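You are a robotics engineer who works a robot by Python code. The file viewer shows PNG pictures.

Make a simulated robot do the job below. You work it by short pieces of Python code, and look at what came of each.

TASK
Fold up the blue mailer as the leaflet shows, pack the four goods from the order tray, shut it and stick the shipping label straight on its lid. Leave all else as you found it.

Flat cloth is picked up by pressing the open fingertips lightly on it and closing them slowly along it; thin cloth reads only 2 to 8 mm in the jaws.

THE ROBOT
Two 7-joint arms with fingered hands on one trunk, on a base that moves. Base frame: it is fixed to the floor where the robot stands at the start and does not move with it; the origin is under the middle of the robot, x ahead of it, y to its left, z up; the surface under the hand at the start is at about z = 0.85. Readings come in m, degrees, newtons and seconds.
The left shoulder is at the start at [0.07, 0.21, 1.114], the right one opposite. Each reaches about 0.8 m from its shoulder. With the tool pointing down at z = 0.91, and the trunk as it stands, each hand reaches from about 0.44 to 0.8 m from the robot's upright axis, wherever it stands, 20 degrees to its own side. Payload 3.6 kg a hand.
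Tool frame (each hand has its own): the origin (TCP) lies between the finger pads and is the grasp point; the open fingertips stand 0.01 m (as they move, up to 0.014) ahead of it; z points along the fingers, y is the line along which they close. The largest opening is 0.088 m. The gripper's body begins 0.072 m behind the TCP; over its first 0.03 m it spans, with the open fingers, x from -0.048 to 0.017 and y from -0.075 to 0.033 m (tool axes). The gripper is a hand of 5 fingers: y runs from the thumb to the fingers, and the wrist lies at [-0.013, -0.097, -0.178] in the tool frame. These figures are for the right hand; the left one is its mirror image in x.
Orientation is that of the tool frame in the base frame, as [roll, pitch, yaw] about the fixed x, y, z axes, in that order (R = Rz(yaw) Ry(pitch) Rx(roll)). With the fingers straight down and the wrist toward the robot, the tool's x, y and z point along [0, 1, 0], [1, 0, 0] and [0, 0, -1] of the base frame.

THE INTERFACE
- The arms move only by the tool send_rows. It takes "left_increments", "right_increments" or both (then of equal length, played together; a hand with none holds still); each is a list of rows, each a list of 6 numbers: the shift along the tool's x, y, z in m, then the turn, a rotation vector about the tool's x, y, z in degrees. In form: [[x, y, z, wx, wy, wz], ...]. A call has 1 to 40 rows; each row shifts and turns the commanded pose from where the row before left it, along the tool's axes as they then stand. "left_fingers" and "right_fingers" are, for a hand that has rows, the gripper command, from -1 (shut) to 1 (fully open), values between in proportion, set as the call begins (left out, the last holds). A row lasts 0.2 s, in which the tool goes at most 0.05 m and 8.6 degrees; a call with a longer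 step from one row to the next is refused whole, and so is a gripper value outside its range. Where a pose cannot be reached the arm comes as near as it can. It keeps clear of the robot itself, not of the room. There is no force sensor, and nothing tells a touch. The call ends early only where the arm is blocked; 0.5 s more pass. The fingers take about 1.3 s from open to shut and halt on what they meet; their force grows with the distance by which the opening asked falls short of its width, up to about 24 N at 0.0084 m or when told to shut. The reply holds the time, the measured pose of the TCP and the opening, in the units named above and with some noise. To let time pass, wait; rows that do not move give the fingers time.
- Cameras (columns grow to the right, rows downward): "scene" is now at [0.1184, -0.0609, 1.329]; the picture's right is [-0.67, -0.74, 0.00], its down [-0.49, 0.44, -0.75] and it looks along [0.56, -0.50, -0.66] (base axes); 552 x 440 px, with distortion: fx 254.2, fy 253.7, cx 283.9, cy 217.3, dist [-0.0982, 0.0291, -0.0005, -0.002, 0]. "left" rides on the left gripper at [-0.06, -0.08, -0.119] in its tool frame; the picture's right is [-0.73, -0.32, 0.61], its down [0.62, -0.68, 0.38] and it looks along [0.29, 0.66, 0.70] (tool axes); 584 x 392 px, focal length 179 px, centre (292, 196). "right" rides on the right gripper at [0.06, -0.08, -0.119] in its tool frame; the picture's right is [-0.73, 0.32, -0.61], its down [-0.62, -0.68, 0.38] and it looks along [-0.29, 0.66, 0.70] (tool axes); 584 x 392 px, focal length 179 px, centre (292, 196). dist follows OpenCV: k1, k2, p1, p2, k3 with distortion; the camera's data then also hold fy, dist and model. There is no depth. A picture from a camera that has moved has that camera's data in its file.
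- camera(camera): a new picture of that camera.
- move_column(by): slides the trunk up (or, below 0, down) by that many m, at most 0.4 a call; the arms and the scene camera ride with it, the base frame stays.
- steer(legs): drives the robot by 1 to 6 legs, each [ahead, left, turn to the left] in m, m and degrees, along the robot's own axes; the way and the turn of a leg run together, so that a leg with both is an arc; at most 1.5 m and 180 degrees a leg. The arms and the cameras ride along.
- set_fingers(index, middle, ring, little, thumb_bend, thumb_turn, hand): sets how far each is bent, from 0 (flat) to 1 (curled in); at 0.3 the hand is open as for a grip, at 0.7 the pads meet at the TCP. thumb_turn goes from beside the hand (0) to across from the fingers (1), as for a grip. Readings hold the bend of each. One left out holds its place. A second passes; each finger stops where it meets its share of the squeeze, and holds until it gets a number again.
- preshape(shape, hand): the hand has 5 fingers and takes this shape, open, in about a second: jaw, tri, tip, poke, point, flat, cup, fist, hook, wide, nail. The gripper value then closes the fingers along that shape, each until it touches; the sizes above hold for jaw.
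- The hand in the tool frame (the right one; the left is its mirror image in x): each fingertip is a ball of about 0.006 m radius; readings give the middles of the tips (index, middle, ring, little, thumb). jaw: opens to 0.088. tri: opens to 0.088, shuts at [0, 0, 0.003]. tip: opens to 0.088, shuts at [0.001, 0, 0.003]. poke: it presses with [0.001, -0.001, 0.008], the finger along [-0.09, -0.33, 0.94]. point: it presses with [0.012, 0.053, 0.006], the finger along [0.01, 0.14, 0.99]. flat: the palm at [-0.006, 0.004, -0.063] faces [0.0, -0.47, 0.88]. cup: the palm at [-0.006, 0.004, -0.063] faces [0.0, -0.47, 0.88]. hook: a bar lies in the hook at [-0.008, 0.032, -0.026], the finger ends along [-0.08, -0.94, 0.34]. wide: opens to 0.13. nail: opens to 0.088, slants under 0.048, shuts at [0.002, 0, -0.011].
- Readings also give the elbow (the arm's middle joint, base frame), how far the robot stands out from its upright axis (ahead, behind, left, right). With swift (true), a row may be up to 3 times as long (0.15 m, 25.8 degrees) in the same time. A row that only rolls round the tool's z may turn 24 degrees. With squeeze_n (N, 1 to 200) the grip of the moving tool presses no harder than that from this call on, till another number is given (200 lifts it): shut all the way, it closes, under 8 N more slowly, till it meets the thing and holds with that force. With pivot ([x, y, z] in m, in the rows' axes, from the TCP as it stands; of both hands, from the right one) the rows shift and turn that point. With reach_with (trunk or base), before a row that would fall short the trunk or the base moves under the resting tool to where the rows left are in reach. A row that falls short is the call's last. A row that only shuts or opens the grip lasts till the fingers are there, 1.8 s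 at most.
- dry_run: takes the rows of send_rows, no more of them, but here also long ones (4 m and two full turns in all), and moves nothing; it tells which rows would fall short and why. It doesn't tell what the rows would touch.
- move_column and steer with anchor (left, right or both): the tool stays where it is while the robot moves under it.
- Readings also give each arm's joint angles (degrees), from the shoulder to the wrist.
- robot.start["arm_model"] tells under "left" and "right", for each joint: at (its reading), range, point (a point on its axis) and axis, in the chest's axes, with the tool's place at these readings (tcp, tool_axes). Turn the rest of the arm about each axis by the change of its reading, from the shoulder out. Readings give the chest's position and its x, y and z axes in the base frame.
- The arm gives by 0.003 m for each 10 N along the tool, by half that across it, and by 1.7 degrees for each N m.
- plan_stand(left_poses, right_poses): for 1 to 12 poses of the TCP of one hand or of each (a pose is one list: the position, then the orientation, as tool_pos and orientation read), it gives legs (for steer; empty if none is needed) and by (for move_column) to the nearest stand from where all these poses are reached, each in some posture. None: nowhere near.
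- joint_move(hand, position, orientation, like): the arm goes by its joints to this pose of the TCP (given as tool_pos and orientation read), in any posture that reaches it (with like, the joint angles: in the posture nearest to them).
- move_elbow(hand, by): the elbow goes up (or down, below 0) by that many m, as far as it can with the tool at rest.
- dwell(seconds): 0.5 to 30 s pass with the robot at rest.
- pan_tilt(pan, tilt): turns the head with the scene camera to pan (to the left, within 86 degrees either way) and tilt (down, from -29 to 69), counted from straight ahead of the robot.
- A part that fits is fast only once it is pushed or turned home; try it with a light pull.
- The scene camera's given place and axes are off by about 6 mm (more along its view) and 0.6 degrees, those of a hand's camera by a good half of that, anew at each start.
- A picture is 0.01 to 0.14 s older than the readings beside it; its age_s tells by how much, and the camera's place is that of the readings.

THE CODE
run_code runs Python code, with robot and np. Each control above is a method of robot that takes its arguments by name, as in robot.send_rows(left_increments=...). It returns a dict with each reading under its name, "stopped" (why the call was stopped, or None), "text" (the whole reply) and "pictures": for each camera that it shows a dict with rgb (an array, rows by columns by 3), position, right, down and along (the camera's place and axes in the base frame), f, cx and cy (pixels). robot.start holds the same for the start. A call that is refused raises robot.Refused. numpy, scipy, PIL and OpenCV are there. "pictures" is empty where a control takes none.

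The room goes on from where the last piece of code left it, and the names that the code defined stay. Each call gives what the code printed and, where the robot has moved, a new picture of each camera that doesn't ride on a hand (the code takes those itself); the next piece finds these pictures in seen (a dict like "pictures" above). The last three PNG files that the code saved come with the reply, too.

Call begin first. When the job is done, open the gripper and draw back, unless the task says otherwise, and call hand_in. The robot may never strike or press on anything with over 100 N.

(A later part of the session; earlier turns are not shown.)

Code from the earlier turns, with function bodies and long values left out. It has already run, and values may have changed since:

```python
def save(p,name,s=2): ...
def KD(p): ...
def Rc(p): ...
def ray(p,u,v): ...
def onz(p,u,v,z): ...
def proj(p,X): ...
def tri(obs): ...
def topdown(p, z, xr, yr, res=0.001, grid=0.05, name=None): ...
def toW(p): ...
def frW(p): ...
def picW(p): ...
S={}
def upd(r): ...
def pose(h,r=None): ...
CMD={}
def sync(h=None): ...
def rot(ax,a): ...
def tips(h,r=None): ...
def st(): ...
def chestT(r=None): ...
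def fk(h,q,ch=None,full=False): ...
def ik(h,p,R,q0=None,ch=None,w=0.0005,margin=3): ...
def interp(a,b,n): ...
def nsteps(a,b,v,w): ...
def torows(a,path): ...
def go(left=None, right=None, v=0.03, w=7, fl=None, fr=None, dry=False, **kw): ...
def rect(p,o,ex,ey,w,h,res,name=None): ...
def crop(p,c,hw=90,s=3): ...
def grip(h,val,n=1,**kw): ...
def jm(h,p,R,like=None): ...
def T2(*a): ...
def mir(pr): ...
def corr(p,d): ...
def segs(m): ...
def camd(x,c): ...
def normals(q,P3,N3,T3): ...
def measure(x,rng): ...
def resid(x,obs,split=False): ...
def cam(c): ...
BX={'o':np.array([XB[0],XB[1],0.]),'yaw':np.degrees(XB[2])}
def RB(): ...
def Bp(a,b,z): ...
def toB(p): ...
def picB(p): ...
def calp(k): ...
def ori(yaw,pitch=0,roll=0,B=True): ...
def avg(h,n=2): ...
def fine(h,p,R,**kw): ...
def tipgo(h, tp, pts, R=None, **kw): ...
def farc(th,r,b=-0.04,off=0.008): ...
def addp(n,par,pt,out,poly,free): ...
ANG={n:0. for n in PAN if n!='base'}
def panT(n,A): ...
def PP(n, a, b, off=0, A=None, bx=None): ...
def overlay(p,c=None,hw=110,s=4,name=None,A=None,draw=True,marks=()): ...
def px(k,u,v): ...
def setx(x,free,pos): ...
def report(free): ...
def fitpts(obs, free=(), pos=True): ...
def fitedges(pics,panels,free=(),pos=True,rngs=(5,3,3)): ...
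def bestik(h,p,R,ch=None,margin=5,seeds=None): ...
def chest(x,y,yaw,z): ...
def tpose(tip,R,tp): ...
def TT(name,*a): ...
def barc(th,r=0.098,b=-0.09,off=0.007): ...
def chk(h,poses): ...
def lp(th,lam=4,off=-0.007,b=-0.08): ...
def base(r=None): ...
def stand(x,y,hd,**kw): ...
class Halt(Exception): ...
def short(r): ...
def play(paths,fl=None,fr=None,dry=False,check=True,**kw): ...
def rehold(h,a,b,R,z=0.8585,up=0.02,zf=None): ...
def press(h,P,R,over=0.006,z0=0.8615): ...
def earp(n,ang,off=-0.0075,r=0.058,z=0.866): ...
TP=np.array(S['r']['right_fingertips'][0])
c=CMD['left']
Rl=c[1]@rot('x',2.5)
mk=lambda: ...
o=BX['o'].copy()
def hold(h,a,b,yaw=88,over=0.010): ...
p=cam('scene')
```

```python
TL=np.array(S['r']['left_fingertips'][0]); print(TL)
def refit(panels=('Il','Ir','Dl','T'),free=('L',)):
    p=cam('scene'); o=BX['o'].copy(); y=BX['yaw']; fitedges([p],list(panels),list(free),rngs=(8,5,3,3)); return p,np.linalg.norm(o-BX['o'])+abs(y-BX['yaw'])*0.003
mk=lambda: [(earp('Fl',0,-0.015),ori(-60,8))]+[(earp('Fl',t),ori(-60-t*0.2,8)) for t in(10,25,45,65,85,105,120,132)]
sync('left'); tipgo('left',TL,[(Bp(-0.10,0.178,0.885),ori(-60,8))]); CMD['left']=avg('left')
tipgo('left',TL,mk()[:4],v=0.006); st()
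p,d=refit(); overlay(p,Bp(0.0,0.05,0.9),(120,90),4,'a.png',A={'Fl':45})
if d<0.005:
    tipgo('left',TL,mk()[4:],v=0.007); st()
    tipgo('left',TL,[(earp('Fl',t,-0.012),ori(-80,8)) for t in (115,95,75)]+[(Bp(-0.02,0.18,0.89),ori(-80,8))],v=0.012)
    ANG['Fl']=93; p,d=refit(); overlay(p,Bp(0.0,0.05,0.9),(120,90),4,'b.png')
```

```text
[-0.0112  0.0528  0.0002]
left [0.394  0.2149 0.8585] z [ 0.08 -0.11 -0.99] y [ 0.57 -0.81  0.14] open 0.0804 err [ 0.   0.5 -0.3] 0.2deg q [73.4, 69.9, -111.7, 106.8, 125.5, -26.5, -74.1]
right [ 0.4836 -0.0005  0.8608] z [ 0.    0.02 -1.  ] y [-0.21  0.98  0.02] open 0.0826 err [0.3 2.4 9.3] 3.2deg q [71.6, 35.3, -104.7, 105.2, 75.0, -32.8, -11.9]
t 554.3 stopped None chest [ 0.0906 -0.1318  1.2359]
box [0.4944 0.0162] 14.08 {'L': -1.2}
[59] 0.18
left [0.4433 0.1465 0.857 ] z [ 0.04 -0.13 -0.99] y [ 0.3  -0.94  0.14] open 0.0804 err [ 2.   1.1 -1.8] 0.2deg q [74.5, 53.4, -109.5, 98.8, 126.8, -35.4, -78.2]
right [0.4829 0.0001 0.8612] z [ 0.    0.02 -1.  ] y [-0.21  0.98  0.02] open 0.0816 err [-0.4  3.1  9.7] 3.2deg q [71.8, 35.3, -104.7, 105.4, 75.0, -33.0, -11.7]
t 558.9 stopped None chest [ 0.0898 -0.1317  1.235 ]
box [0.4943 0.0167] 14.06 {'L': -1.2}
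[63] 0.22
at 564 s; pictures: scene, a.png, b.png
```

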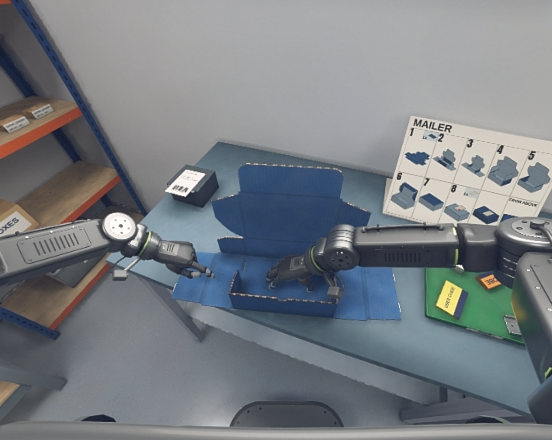

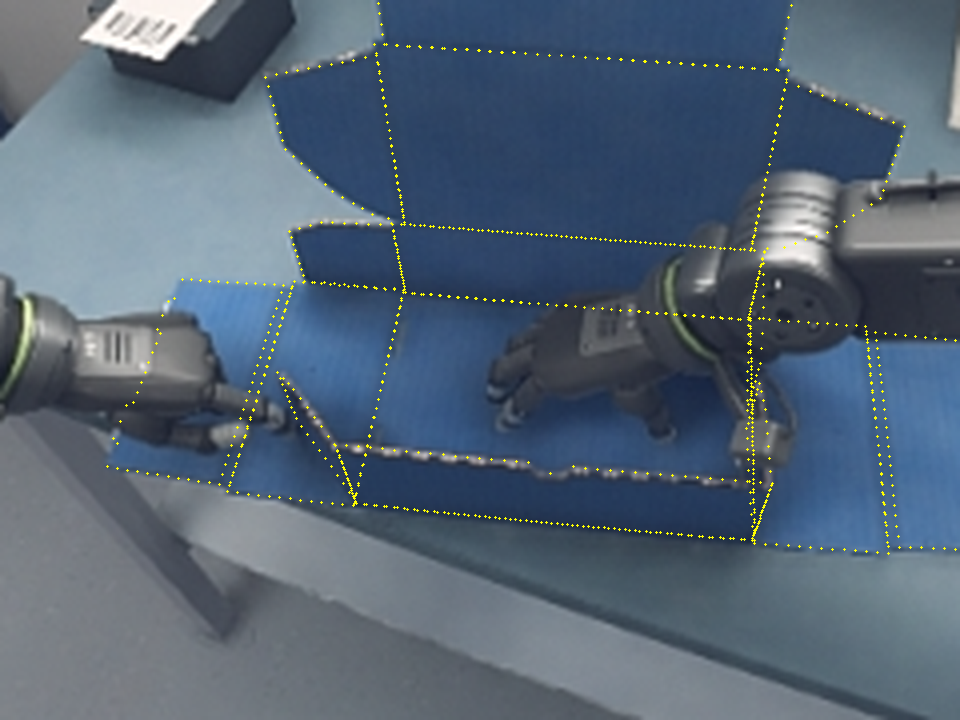

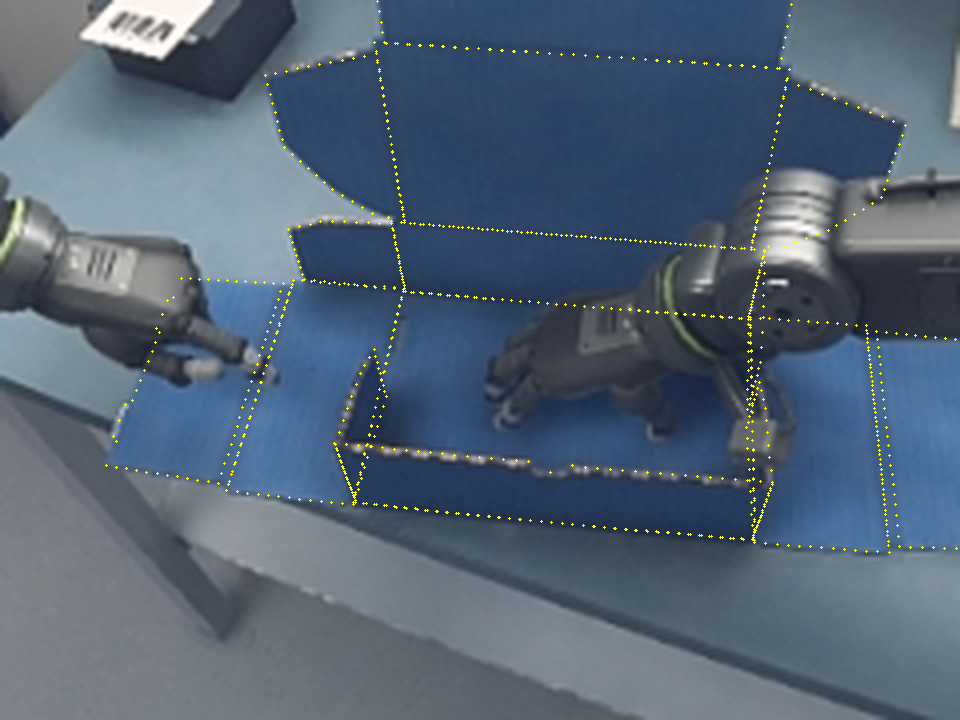

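```python
tipgo('left',TL,[(Bp(0.0,0.23,0.90),ori(-85,8))])
upd(robot.steer(legs=[[0.03,0.03,-5]],anchor='both')); print(S['r']['stopped'],short(S['r'])); sync('left'); st()
p,d=refit()
TL=np.array(S['r']['left_fingertips'][0])
mk=lambda: [(earp('Bl',t,r=0.06),ori(-y,8)) for t,y in((10,98),(25,97),(45,92),(65,84),(85,76),(105,68),(120,63),(133,60))]
tipgo('left',TL,[(Bp(0.10,0.22,0.885),ori(-96,8))],v=0.02); CMD['left']=avg('left')
tipgo('left',TL,[(earp('Bl',0,-0.018,r=0.06),ori(-98,8))]+mk()[:3],v=0.006); st()
p,d=refit(); overlay(p,Bp(0.0,0.05,0.9),(120,90),4,'a.png',A={'Bl':45})
if d<0.005:
    tipgo('left',TL,mk()[3:],v=0.007); st()
    tipgo('left',TL,[(earp('Bl',t,-0.012),ori(-72,8)) for t in (115,95,75)]+[(Bp(0.015,0.18,0.89),ori(-80,8))],v=0.012)
    ANG['Bl']=93; p,d=refit(); overlay(p,Bp(0.0,0.05,0.9),(120,90),4,'b.png'); overlay(cam('right'),None,s=2,name='c.png')
```

```text
None []
left [0.4338 0.2929 0.8913] z [ 0.03 -0.13 -0.99] y [ 0.33 -0.94  0.13] open 0.0804 err [0. 0. 0.] 0.0deg q [72.7, 74.2, -102.8, 97.0, 134.0, -49.9, -91.3]
right [0.482  0.0013 0.8608] z [ 0.01  0.02 -1.  ] y [-0.22  0.98  0.02] open 0.082 err [-1.3  4.3  9.3] 3.3deg q [71.2, 35.5, -105.7, 109.4, 73.3, -33.5, -13.1]
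t 567.3 stopped None chest [ 0.1101 -0.0939  1.2359]
box [0.4941 0.0171] 14.03 {'L': -1.4}
[63] 0.18
left [0.4937 0.2425 0.8582] z [ 0.03 -0.14 -0.99] y [ 0.21 -0.97  0.14] open 0.0804 err [ 1.7  1.  -0.6] 0.2deg q [69.6, 58.6, -101.2, 86.8, 133.6, -49.6, -93.0]
right [0.4823 0.0016 0.8609] z [ 0.01  0.02 -1.  ] y [-0.22  0.98  0.02] open 0.0879 err [-1.   4.6  9.4] 3.6deg q [71.0, 35.9, -105.6, 109.9, 72.8, -33.4, -12.9]
t 577.7 stopped None chest [ 0.112  -0.0911  1.2379]
box [0.4938 0.0171] 14.35 {'L': 1.0}
[47] 0.14
left [0.4736 0.15   0.858 ] z [ 0.09 -0.1  -0.99] y [ 0.69 -0.71  0.14] open 0.0804 err [ 2.4  0.1 -0.8] 0.3deg q [70.6, 62.0, -110.5, 116.4, 55.2, -17.1, 8.7]
right [0.4825 0.0012 0.8608] z [ 0.    0.02 -1.  ] y [-0.22  0.98  0.02] open 0.0859 err [-0.9  4.2  9.3] 3.5deg q [70.8, 35.8, -105.6, 109.7, 72.7, -33.3, -13.0]
t 581.7 stopped None chest [ 0.1125 -0.0921  1.2383]
box [0.4941 0.0169] 14.31 {'L': -2.0}
[55] 0.19
at 584 s; pictures: scene, a.png, b.png, c.png
```

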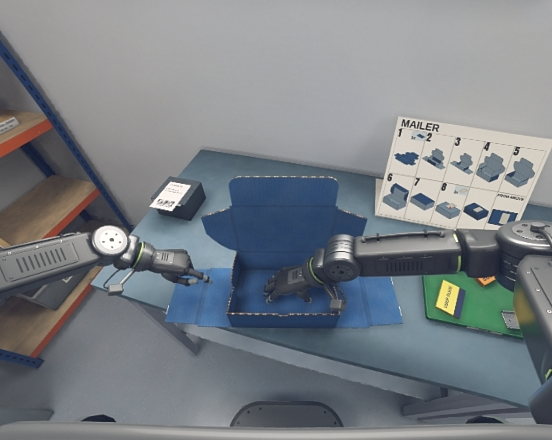

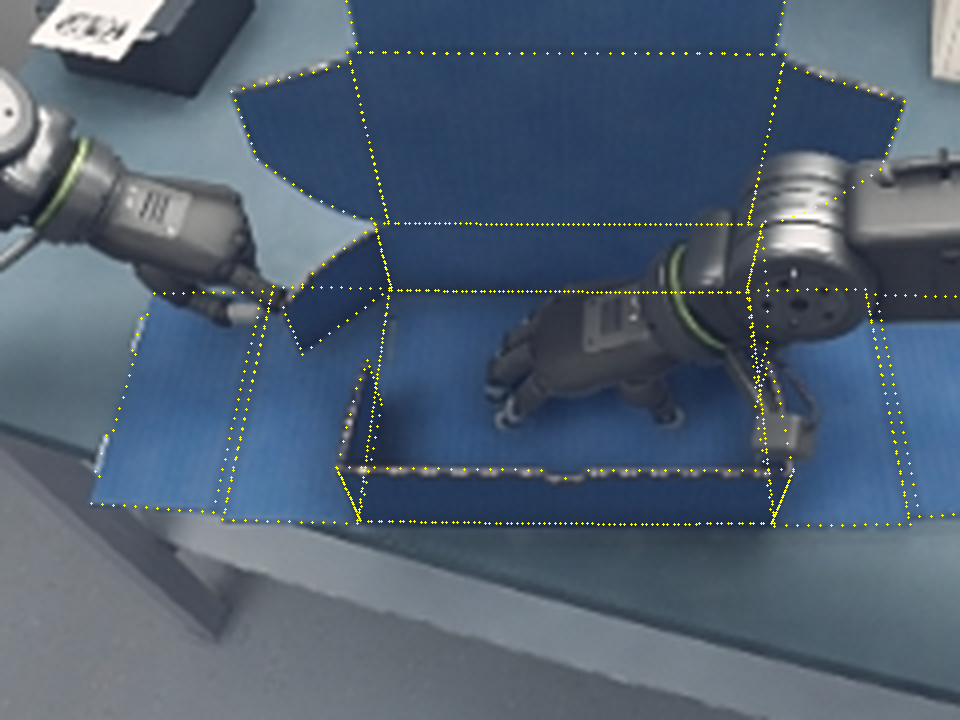

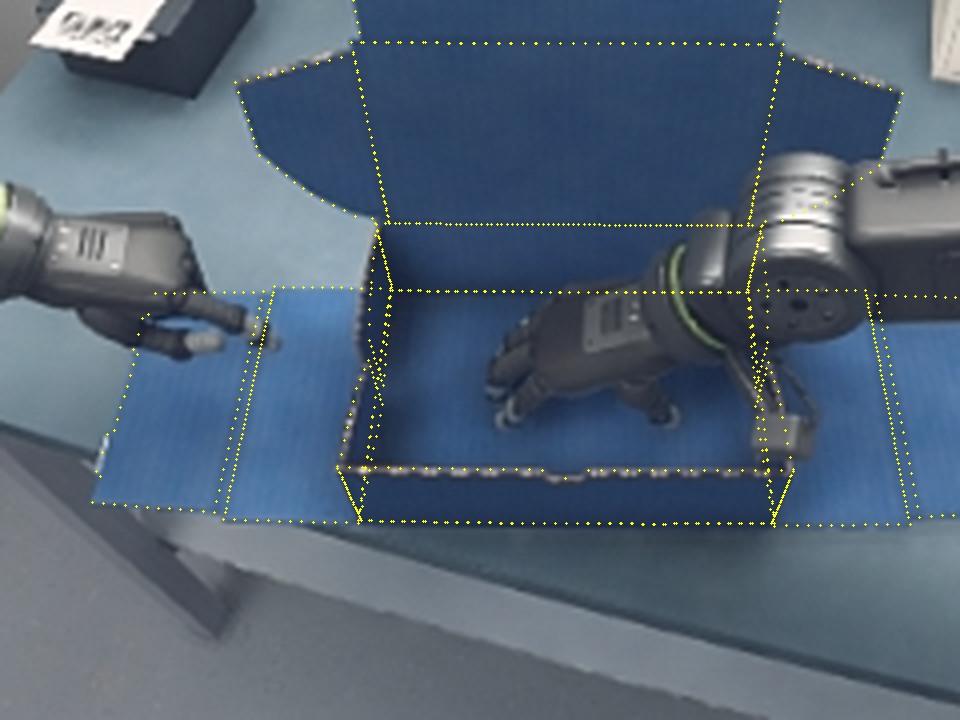

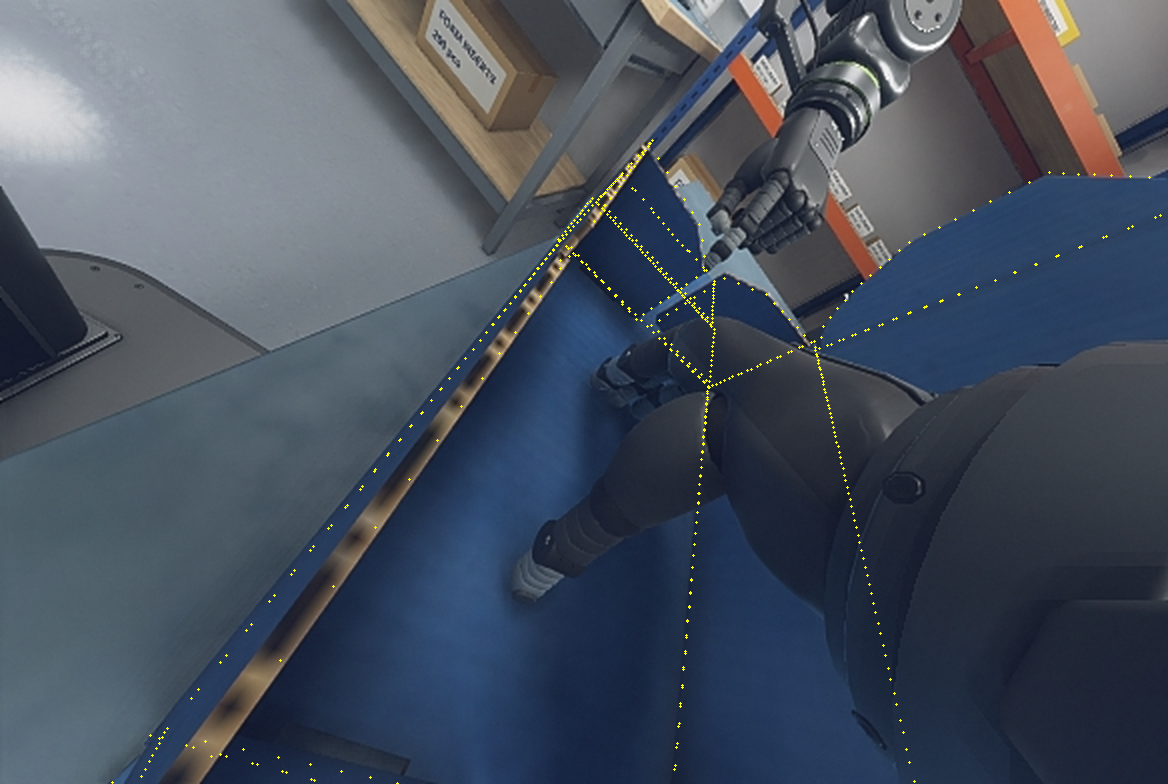

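```python
ANG.update(Bl=90,F=93)
go(right=(CMD['right'][0]+[0,0,0.025],ori(88)),v=0.008)
R=ori(88); fine('right',Bp(-0.012,-0.042,0.882),R); go(right=(Bp(-0.012,-0.042,0.8515),R@rot('x',2.2)),v=0.006,w=1)
Rp=ori(-85,5)
tipgo('left',TL,[(Bp(0.0,0.18,0.96),Rp),(Bp(-0.05,0.07,0.96),Rp)]); CMD['left']=avg('left')
tipgo('left',TL,[Bp(-0.052,0.07,0.917),Bp(-0.077,0.07,0.917)],v=0.007); print(toB(tips('left')[0]))
tipgo('left',TL,[Bp(-0.055,0.07,0.92),Bp(-0.055,0.07,0.96),Bp(-0.06,0.2,0.97)],v=0.02); st()
p,d=refit(); overlay(p,Bp(0.0,0.05,0.9),(120,90),4,'a.png',A={'F':89}); overlay(cam('right'),None,s=2,name='b.png',A={'F':89});
```

```text
[-0.0765  0.0707  0.9184]
left [0.3795 0.2508 0.9672] z [ 0.03 -0.08 -1.  ] y [ 0.33 -0.94  0.09] open 0.0806 err [-0.5  1.3  1.5] 0.2deg q [83.3, 88.2, -103.3, 121.9, 120.0, -51.0, -70.1]
right [ 0.4915 -0.026   0.8623] z [ 0.01  0.01 -1.  ] y [-0.21  0.98  0.01] open 0.0859 err [-1.3  0.8 10.8] 2.6deg q [72.3, 39.9, -106.7, 111.2, 75.9, -33.2, -16.5]
t 599.4 stopped None chest [ 0.1097 -0.0936  1.2365]
box [0.494  0.0168] 14.35 {'L': -1.9}
[62] 0.16
at 599 s; pictures: scene, a.png, b.png
```

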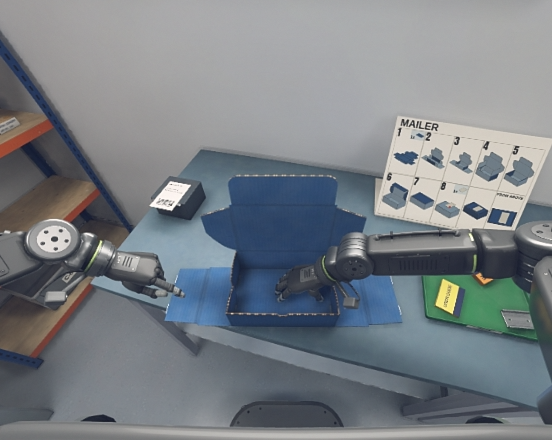

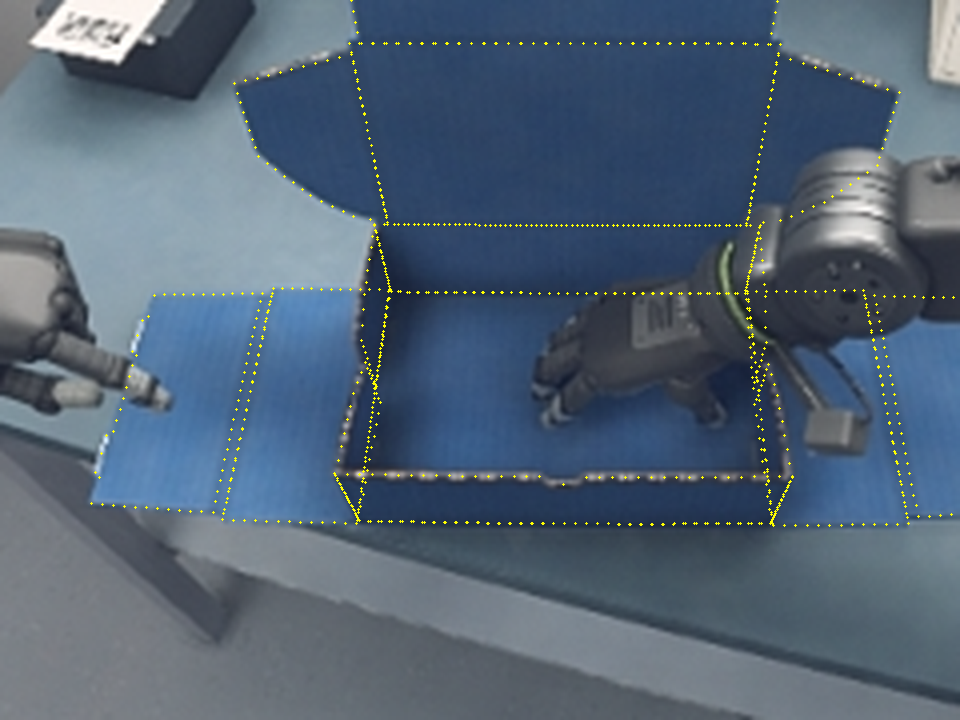

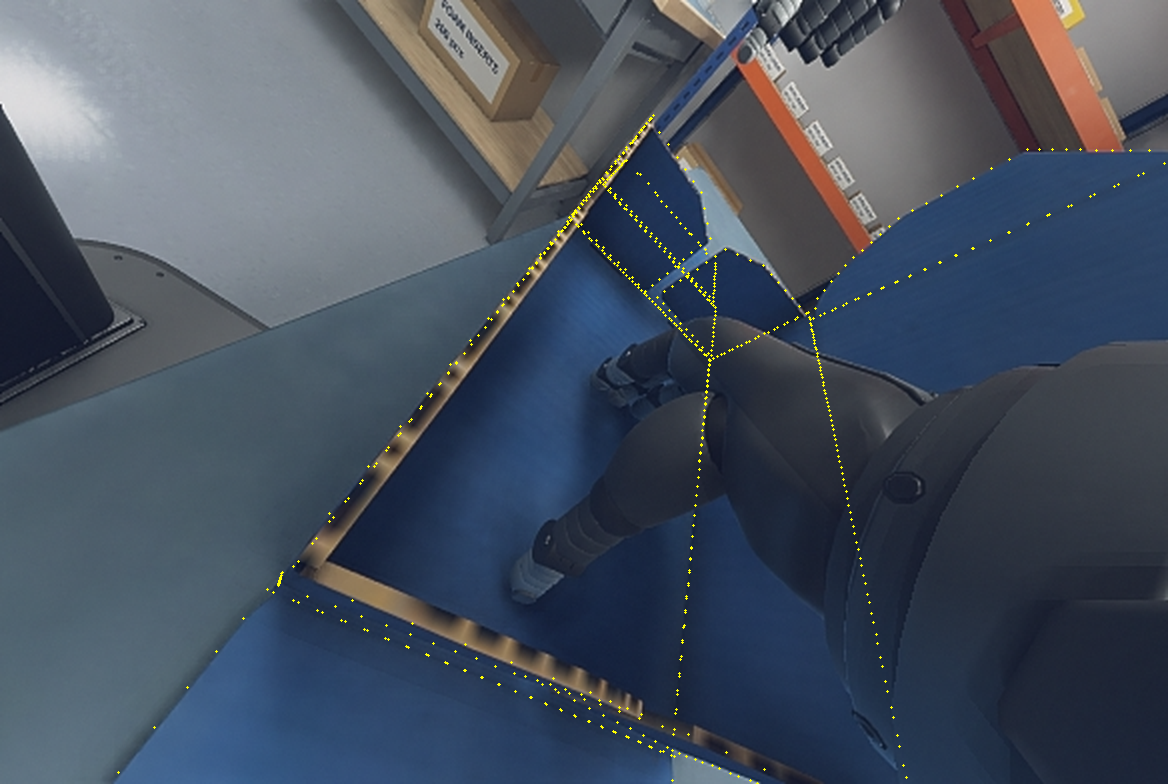

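```python
ANG['F']=89.7
Rs=ori(-40,42)
def sidep(k,Sg,m,a=-0.045,r=0.055,off=-0.0075):
    s=1 if k=='l' else -1
    return PP('I'+k,a,s*(0.2055+r),off,{'S'+k:Sg,'M'+k:m,'I'+k:m})
seq=[sidep('l',5,2,-0.06),sidep('l',12,5,-0.05),sidep('l',22,9),sidep('l',35,13),sidep('l',50,15),sidep('l',65,15),sidep('l',80,15),sidep('l',90,16),sidep('l',90,26),sidep('l',90,36)]
for q in (Bp(-0.062,0.26,0.836),seq[4],seq[7],seq[9]): print(toB(q),bestik('left',*tpose(q,Rs,TL),seeds=[[30,40,-60,110,30,-30,0],S['r']['left_joint angles']]))
tipgo('left',TL,[(Bp(-0.09,0.27,0.92),ori(-65,20)),(Bp(-0.105,0.265,0.85),Rs),(Bp(-0.095,0.26,0.835),Rs)],v=0.02); CMD['left']=avg('left')
TL=np.array(S['r']['left_fingertips'][0])
tipgo('left',TL,[Bp(-0.062,0.26,0.835)],v=0.008); st(); print(toB(tips('left')))
tipgo('left',TL,seq[:4],v=0.008); st()
p=cam('scene'); overlay(p,Bp(0.0,0.08,0.9),(130,100),4,'a.png',A={'Sl':35,'Ml':13,'Il':13});
```

```text
[-0.062  0.26   0.836] (np.float64(8.64257498067117e-05), array([ -5.2892,  75.3017, -63.5335,  95.162 ,  46.6792,  50.1382,  -0.1931]))
[-0.045   0.1905  0.97  ] (np.float64(6.496314605679927e-05), array([ 16.9573,  92.4084, -78.8466, 129.1562,  71.6211,  37.2664, -20.8392]))
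[-0.045   0.0954  0.9866] (np.float64(2.118639070012909), array([-38.8607,  54.5044,  -9.1411, 139.    ,  -3.9725,  -3.37  ,  36.6629]))
[-0.045   0.0662  0.9591] (np.float64(0.006441347152753797), array([-19.812 ,  61.8114, -36.7199, 135.9915, -63.7972, -17.5885,  95.7495]))
left [0.3393 0.2795 0.7978] z [ 0.6  -0.29 -0.74] y [ 0.67 -0.32  0.67] open 0.0 err [-1.  -0.4 -2.5] 0.0deg q [-33.8, 21.4, 21.9, 94.3, 120.7, -58.6, -107.1]
right [ 0.4915 -0.0257  0.8626] z [ 0.01  0.01 -1.  ] y [-0.21  0.98  0.01] open 0.0859 err [-1.4  1.1 11.1] 2.7deg q [72.3, 39.8, -106.8, 111.1, 75.8, -33.1, -16.3]
t 607.4 stopped None chest [ 0.1107 -0.0942  1.2369]
[[-0.0624  0.2586  0.8331]
 [-0.1071  0.3228  0.8299]
 [-0.1026  0.3357  0.8317]
 [-0.0988  0.3444  0.8334]
 [-0.0916  0.2784  0.8317]]
left [0.3675 0.2466 0.9088] z [ 0.6  -0.29 -0.74] y [ 0.67 -0.32  0.67] open 0.0 err [ 1.5 -0.9 -1.8] 0.1deg q [-42.3, 27.7, 23.3, 120.8, 114.6, -44.0, -85.1]
right [ 0.4904 -0.0248  0.8623] z [ 0.01  0.01 -1.  ] y [-0.2   0.98  0.01] open 0.0859 err [-2.4  2.  10.8] 2.7deg q [72.4, 39.8, -106.8, 111.1, 75.8, -33.2, -16.2]
t 611.6 stopped None chest [ 0.1107 -0.0938  1.2364]
at 612 s; pictures: scene, a.png
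```

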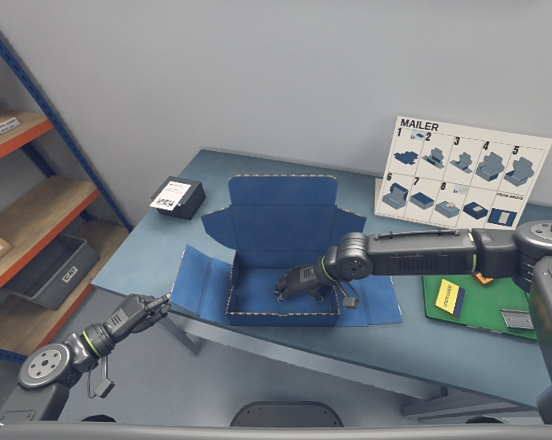

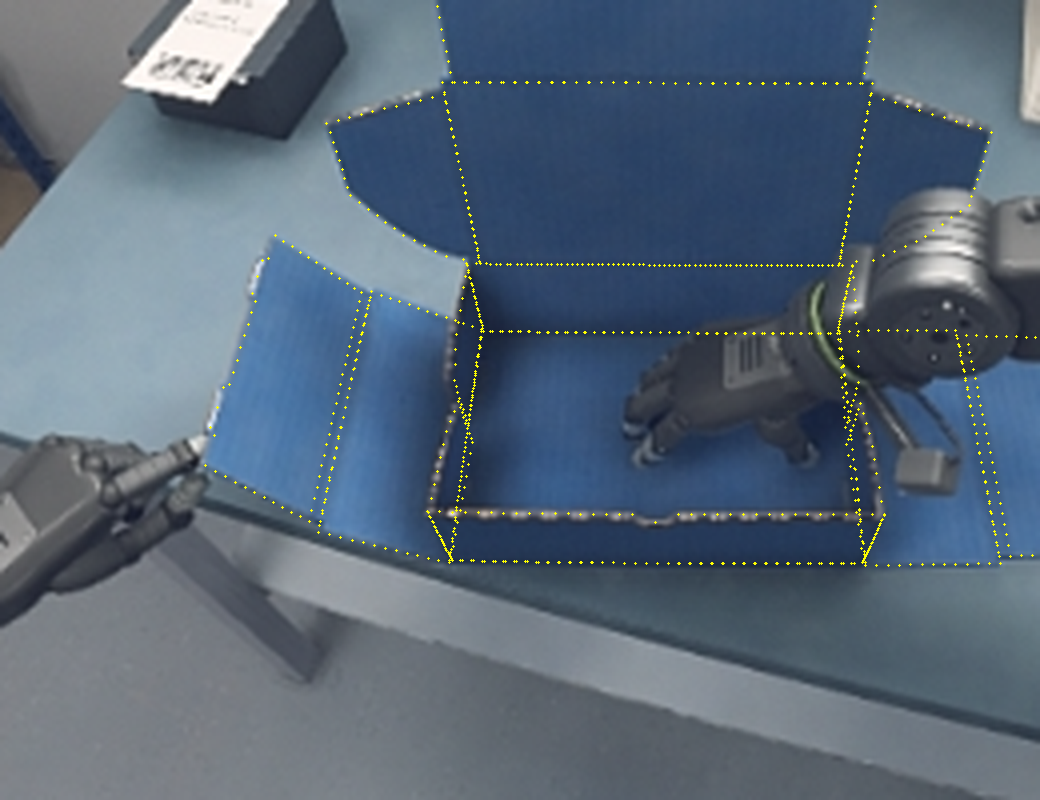

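```python
seq=[(sidep('l',50,15,-0.04),ori(-52,40)),(sidep('l',65,15,-0.035),ori(-62,36)),(sidep('l',80,15,-0.03),ori(-70,32)),(sidep('l',89,16,-0.03),ori(-75,28))]
tipgo('left',TL,seq,v=0.008,w=4); st()
p=cam('scene'); overlay(p,Bp(0.0,0.06,0.92),(130,100),4,'a.png',A={'Sl':89,'Ml':16,'Il':16}); overlay(cam('right'),None,s=2,name='b.png',A={'Sl':89,'Ml':16,'Il':16});
```

```text
left [0.4277 0.15   0.9602] z [ 0.23 -0.4  -0.89] y [ 0.44 -0.77  0.46] open 0.0803 err [-0.6  0.9 -2.4] 0.4deg q [-6.0, 53.6, -8.3, 123.9, 101.9, -54.1, -57.2]
right [ 0.4906 -0.0244  0.8619] z [ 0.01  0.01 -1.  ] y [-0.21  0.98  0.01] open 0.085 err [-2.3  2.4 10.4] 2.6deg q [72.4, 39.8, -106.8, 111.1, 75.9, -33.3, -16.3]
t 615.8 stopped None chest [ 0.1106 -0.0926  1.2363]
at 616 s; pictures: scene, a.png, b.png
```

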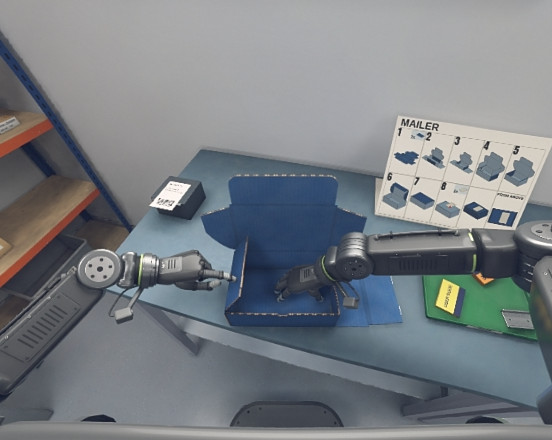

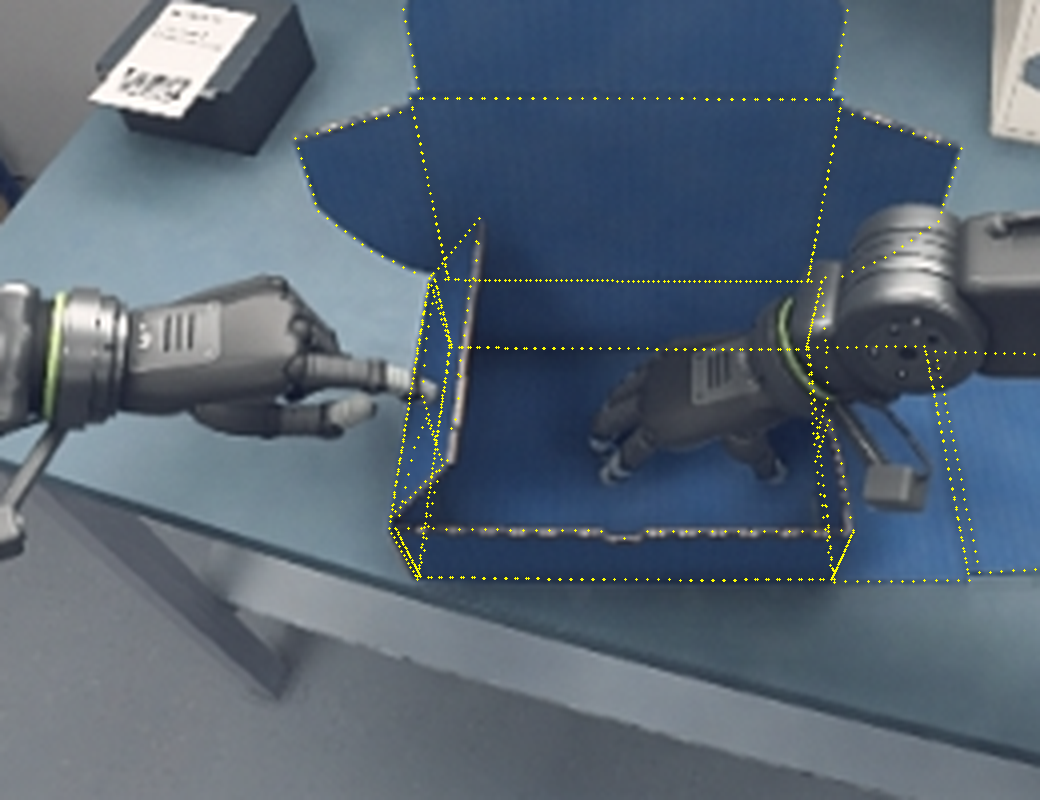

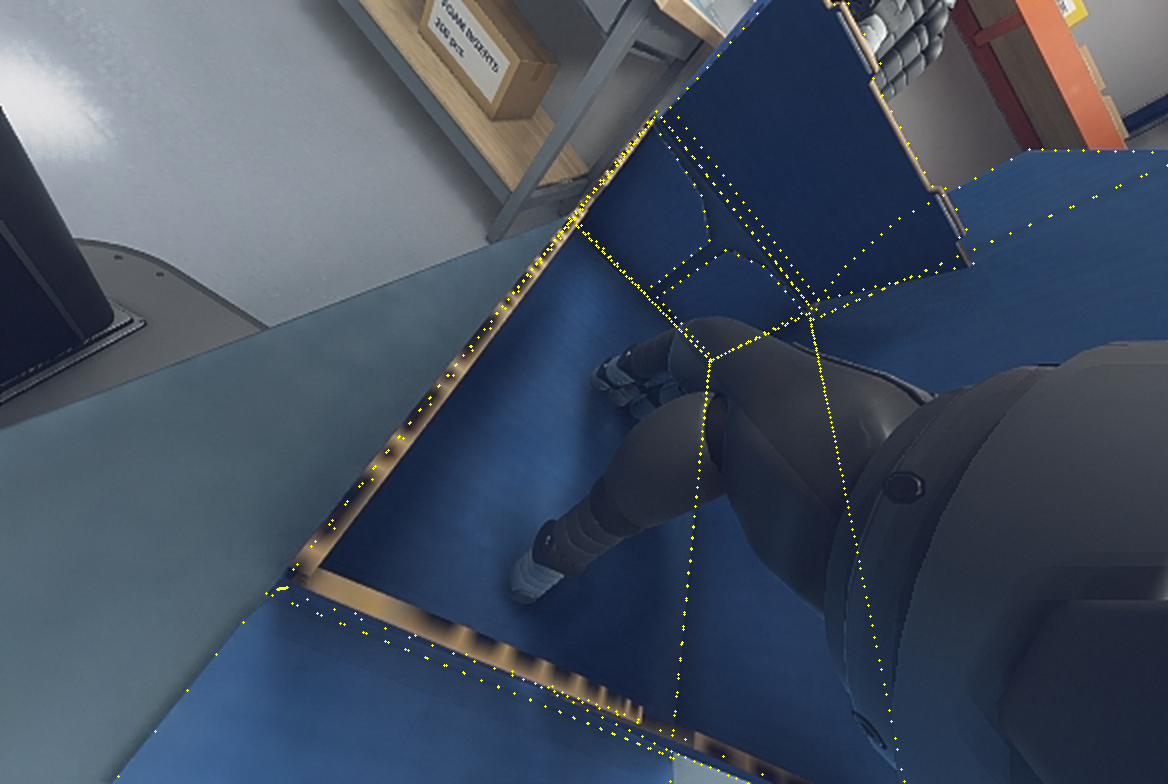

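```python
seq=[(sidep('l',90,22,-0.025),ori(-82,18)),(sidep('l',90,30,-0.02),ori(-90,8))]
tipgo('left',TL,seq,v=0.006,w=4); st()
upd(robot.preshape(shape='jaw',hand='left')); print(toB(tips('left')),S['r']['left_opening'])
A={'Sl':90,'Ml':30,'Il':30}
p=cam('scene'); overlay(p,Bp(0.0,0.06,0.92),(130,100),4,'a.png',A=A); overlay(cam('right'),None,s=2,name='b.png',A=A);
```

```text
left [0.4568 0.1343 0.9608] z [ 0.03 -0.14 -0.99] y [ 0.24 -0.96  0.14] open 0.0 err [ 2.  -0.2 -1.1] 0.1deg q [27.8, 51.0, -35.1, 118.1, 91.1, -72.2, -46.3]
right [ 0.4905 -0.0249  0.8622] z [ 0.01  0.01 -1.  ] y [-0.21  0.98  0.01] open 0.0857 err [-2.3  1.9 10.7] 2.7deg q [72.3, 39.8, -106.8, 111.1, 76.0, -33.1, -16.5]
t 618.0 stopped None chest [ 0.1098 -0.0944  1.2356]
[[-0.0126  0.0734  0.9648]
 [ 0.0027  0.0789  0.9624]
 [ 0.0164  0.0812  0.9644]
 [ 0.0291  0.0843  0.9797]
 [-0.0077  0.1699  0.9529]] 0.078
at 619 s; pictures: scene, a.png, b.png
```

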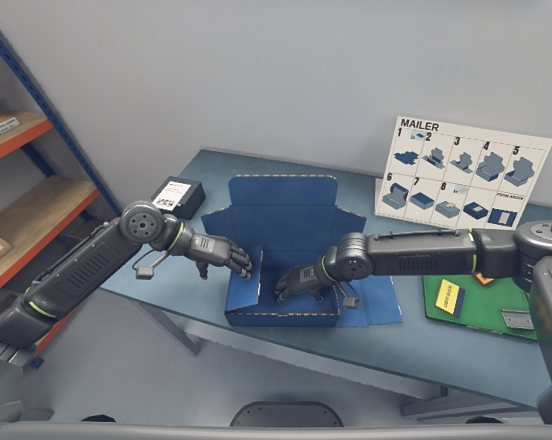

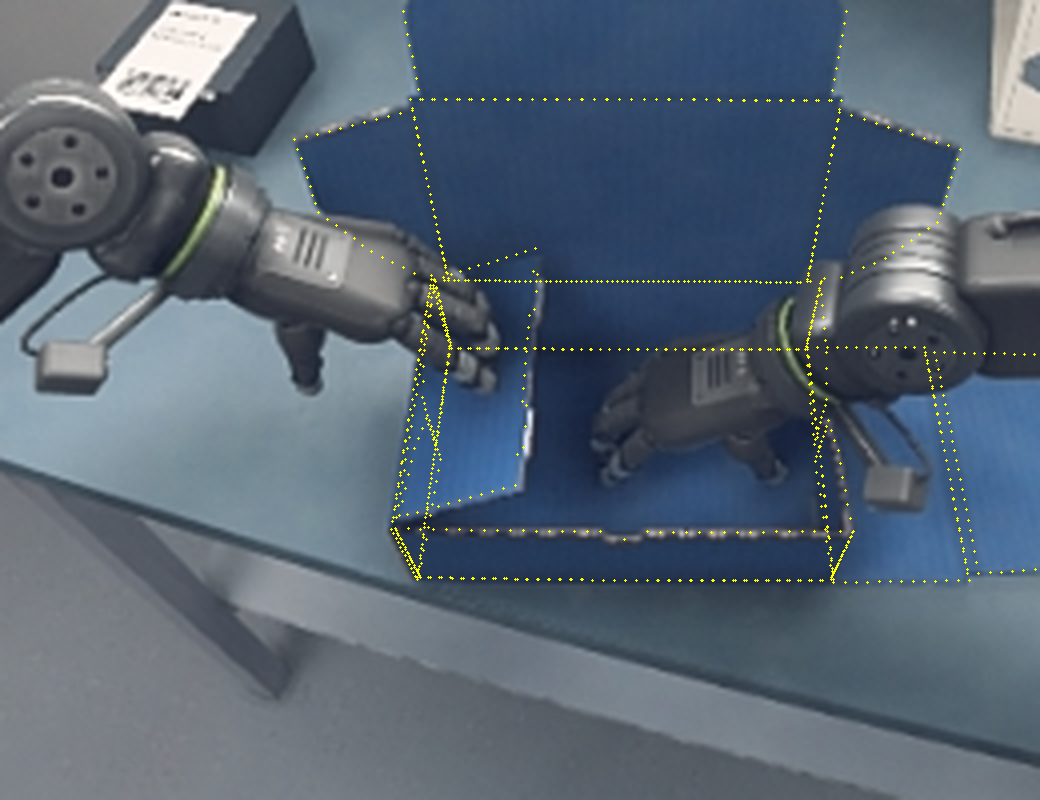

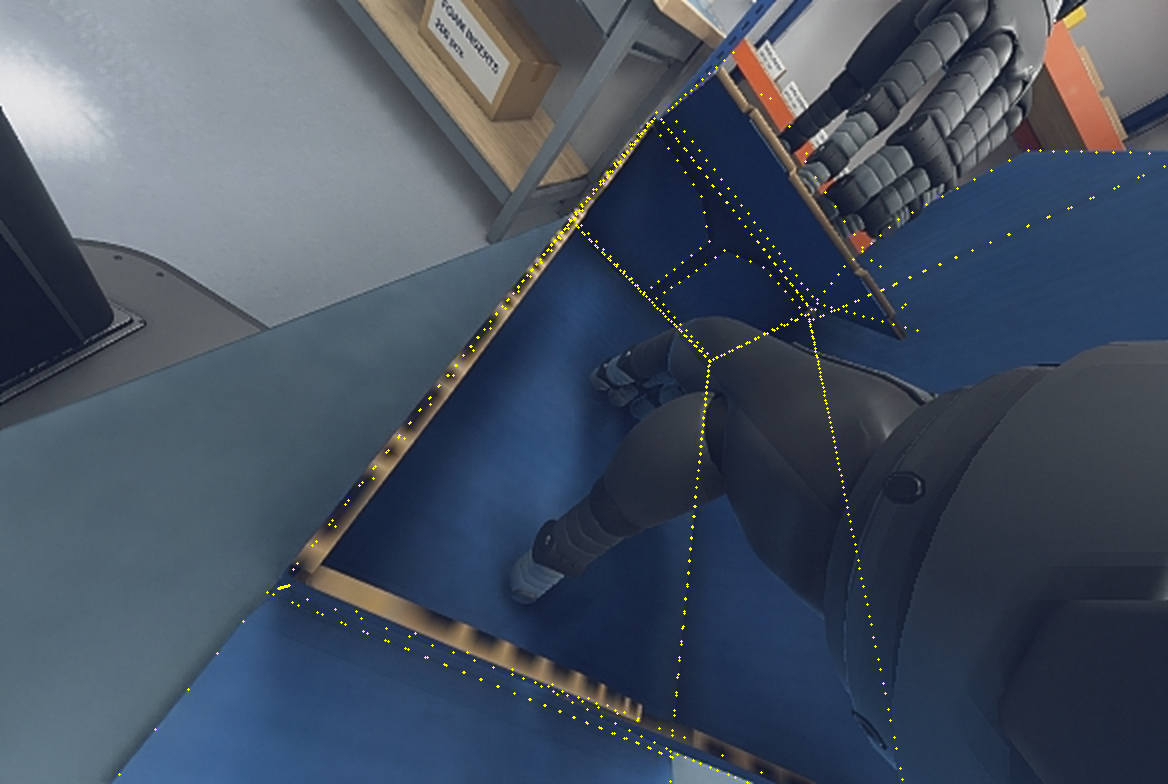

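```python
def rollstep(k,m,bt,r=0.055,a=-0.008,pitch=0,v=0.006,**kw):
    h='left' if k=='l' else 'right'; s=1 if k=='l' else -1
    f=toB(sidep(k,90,m,0,r,-0.007)); bf=abs(f[1]); op=min(0.088,max(0,bt-bf-0.0125)); g=op/0.044-1
    R=ori(-90*s,pitch); tipt=np.array([0,op/2+0.0062,0.003])
    P=Bp(a,s*bf,f[2])-R@tipt
    go(**{h:(P,R),'fl' if k=='l' else 'fr':g},v=v,w=4,**kw)
    T=toB(tips(h)); print('m',m,'want',np.round([bf,f[2]],4),'fingers',T[1,1:],'thumb',T[4,1:],'open',S['r'][h+'_opening'],'err',np.round((pose(h)[0]-P)*1000,1))
rollstep('l',38,0.16,pitch=5)
rollstep('l',45,0.148,pitch=3)
rollstep('l',52,0.136,pitch=2)
A={'Sl':90,'Ml':52,'Il':52}; overlay(cam('right'),None,s=2,name='a.png',A=A)
rollstep('l',59,0.128,pitch=1)
A={'Sl':90,'Ml':59,'Il':59}
p=cam('scene'); overlay(p,Bp(0.0,0.06,0.92),(130,100),4,'b.png',A=A); overlay(cam('right'),None,s=2,name='c.png',A=A);
```

```text
m 38 want [0.0643 0.9549] fingers [0.0657 0.9539] thumb [0.1599 0.9474] open 0.0823 err [ 0.4  0.1 -0.6]
m 45 want [0.0604 0.9413] fingers [0.0668 0.9393] thumb [0.1404 0.9356] open 0.0618 err [ 2.2 -0.8 -1.3]
m 52 want [0.0598 0.9272] fingers [0.0599 0.9256] thumb [0.1354 0.924 ] open 0.0628 err [ 0.9 -1.4 -1.7]
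m 59 want [0.0626 0.9134] fingers [0.0617 0.9129] thumb [0.1266 0.9114] open 0.0508 err [ 1.1 -0.5 -0.6]
at 624 s; pictures: scene, a.png, b.png, c.png
```

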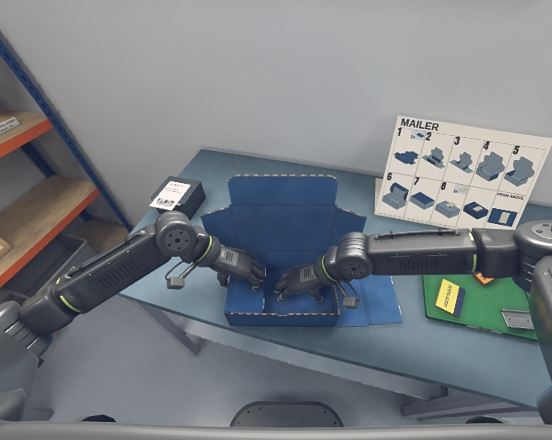

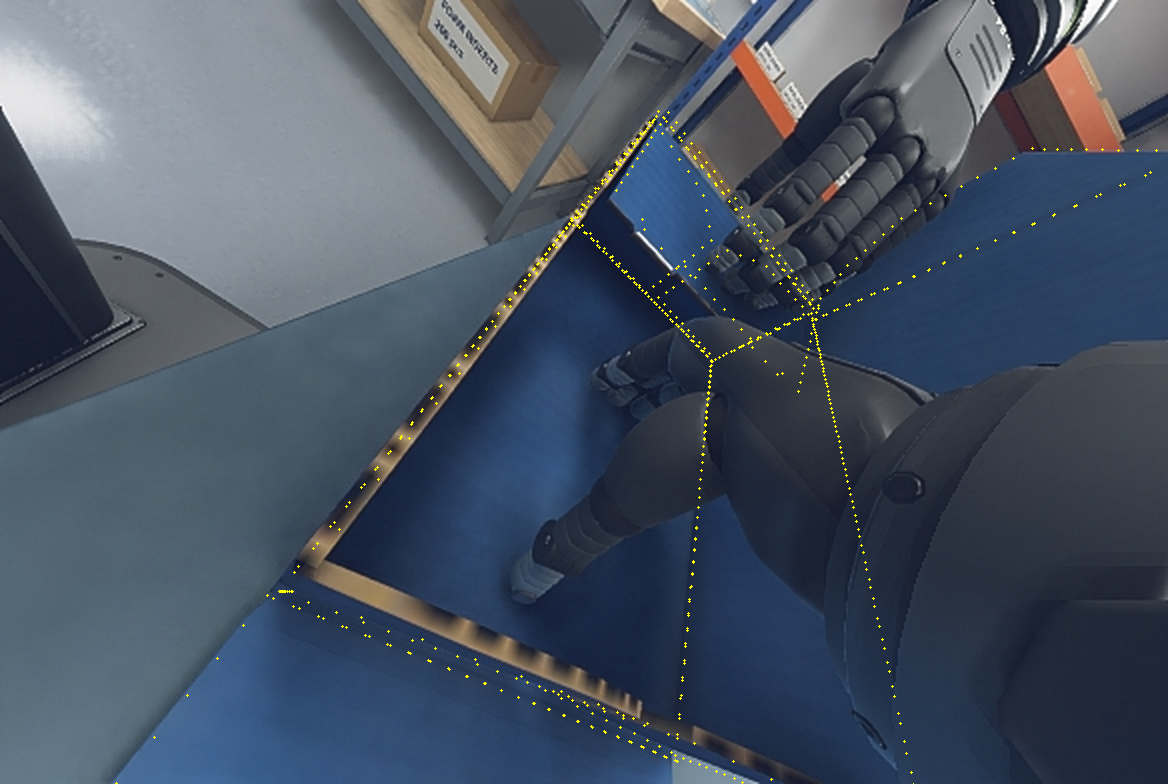

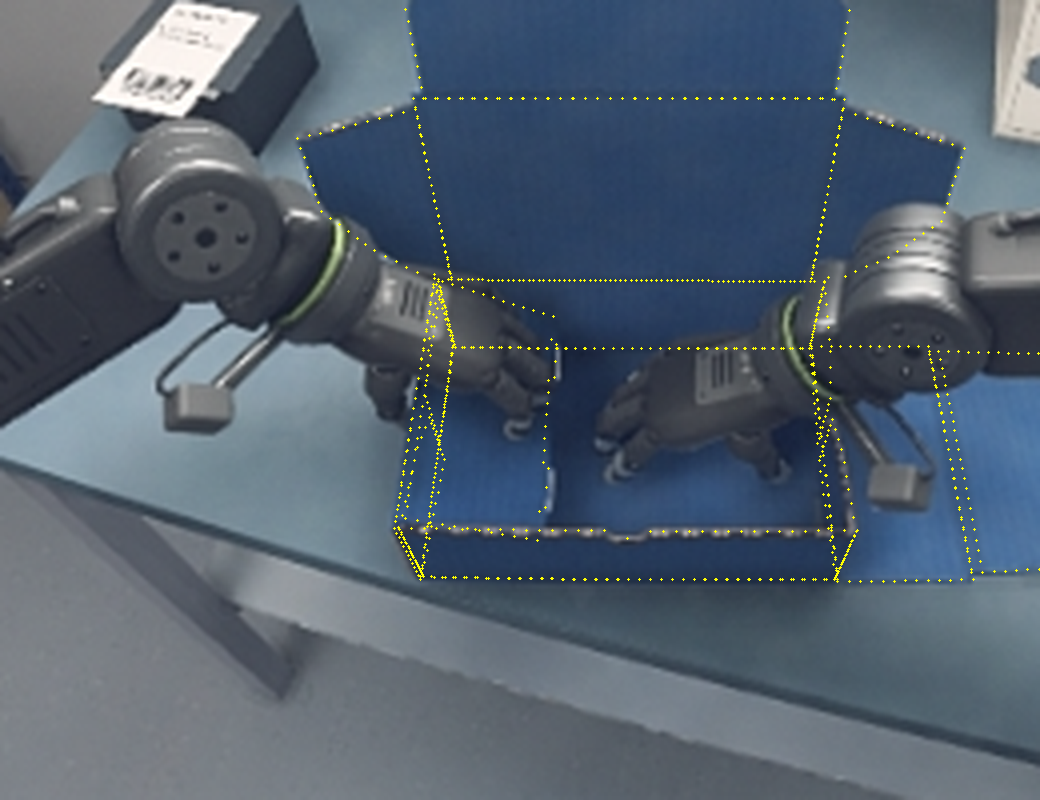

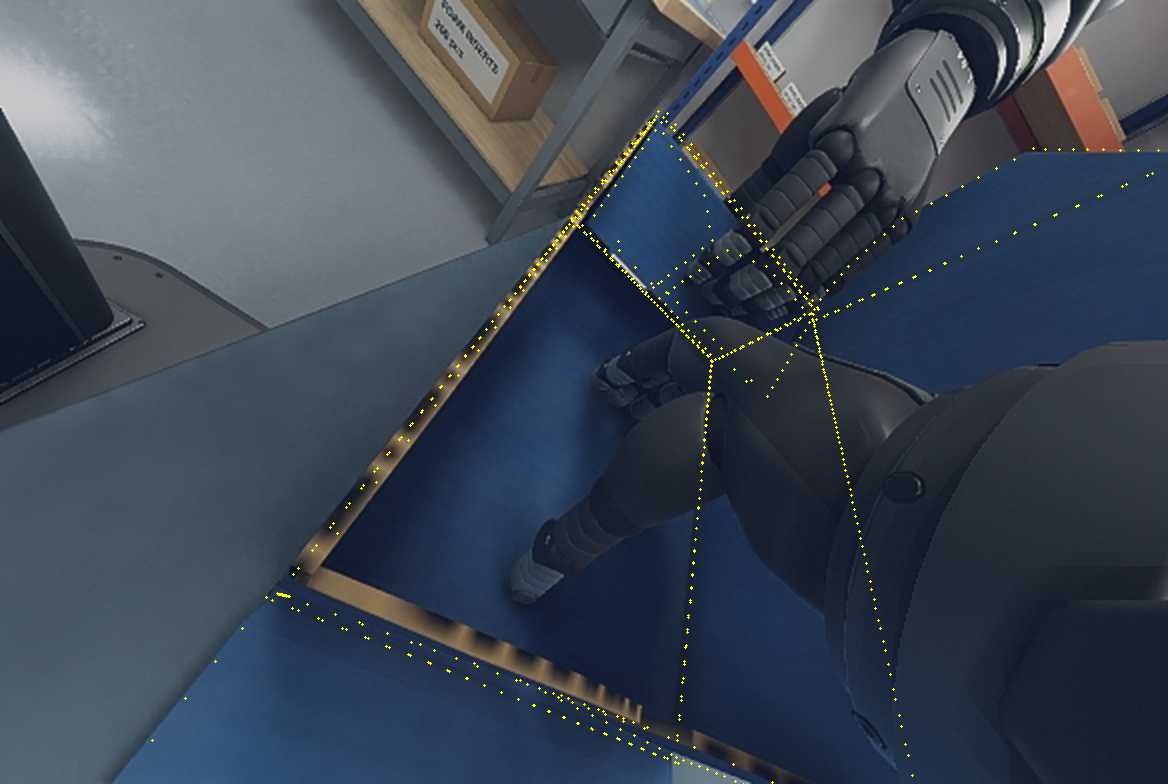

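```python
rollstep('l',66,0.128,r=0.055,pitch=1)
rollstep('l',73,0.128,r=0.052,pitch=0)
rollstep('l',80,0.128,r=0.049,pitch=0)
overlay(cam('right'),Bp(0,0.1,0.89),(130,100),4,name='a.png',draw=False)
rollstep('l',85,0.128,r=0.047,pitch=0)
pr=cam('right'); overlay(pr,Bp(0,0.1,0.89),(130,100),4,name='b.png',draw=False)
p=cam('scene'); overlay(p,Bp(0.0,0.06,0.9),(90,70),5,'c.png',draw=False); 
```

```text
m 66 want [0.0685 0.9007] fingers [0.0703 0.8978] thumb [0.1278 0.8982] open 0.0429 err [ 2.1  1.3 -2.4]
m 73 want [0.0789 0.8924] fingers [0.0848 0.8922] thumb [0.1267 0.8937] open 0.0316 err [1.8 2.2 0.2]
m 80 want [0.0903 0.8872] fingers [0.0945 0.8876] thumb [0.1273 0.8888] open 0.0239 err [ 2.1  2.1 -0.7]
m 85 want [0.0985 0.8852] fingers [0.0957 0.8871] thumb [0.1277 0.8876] open 0.0218 err [ 3.2 -0.6  0.2]
at 629 s; pictures: scene, a.png, b.png, c.png
```

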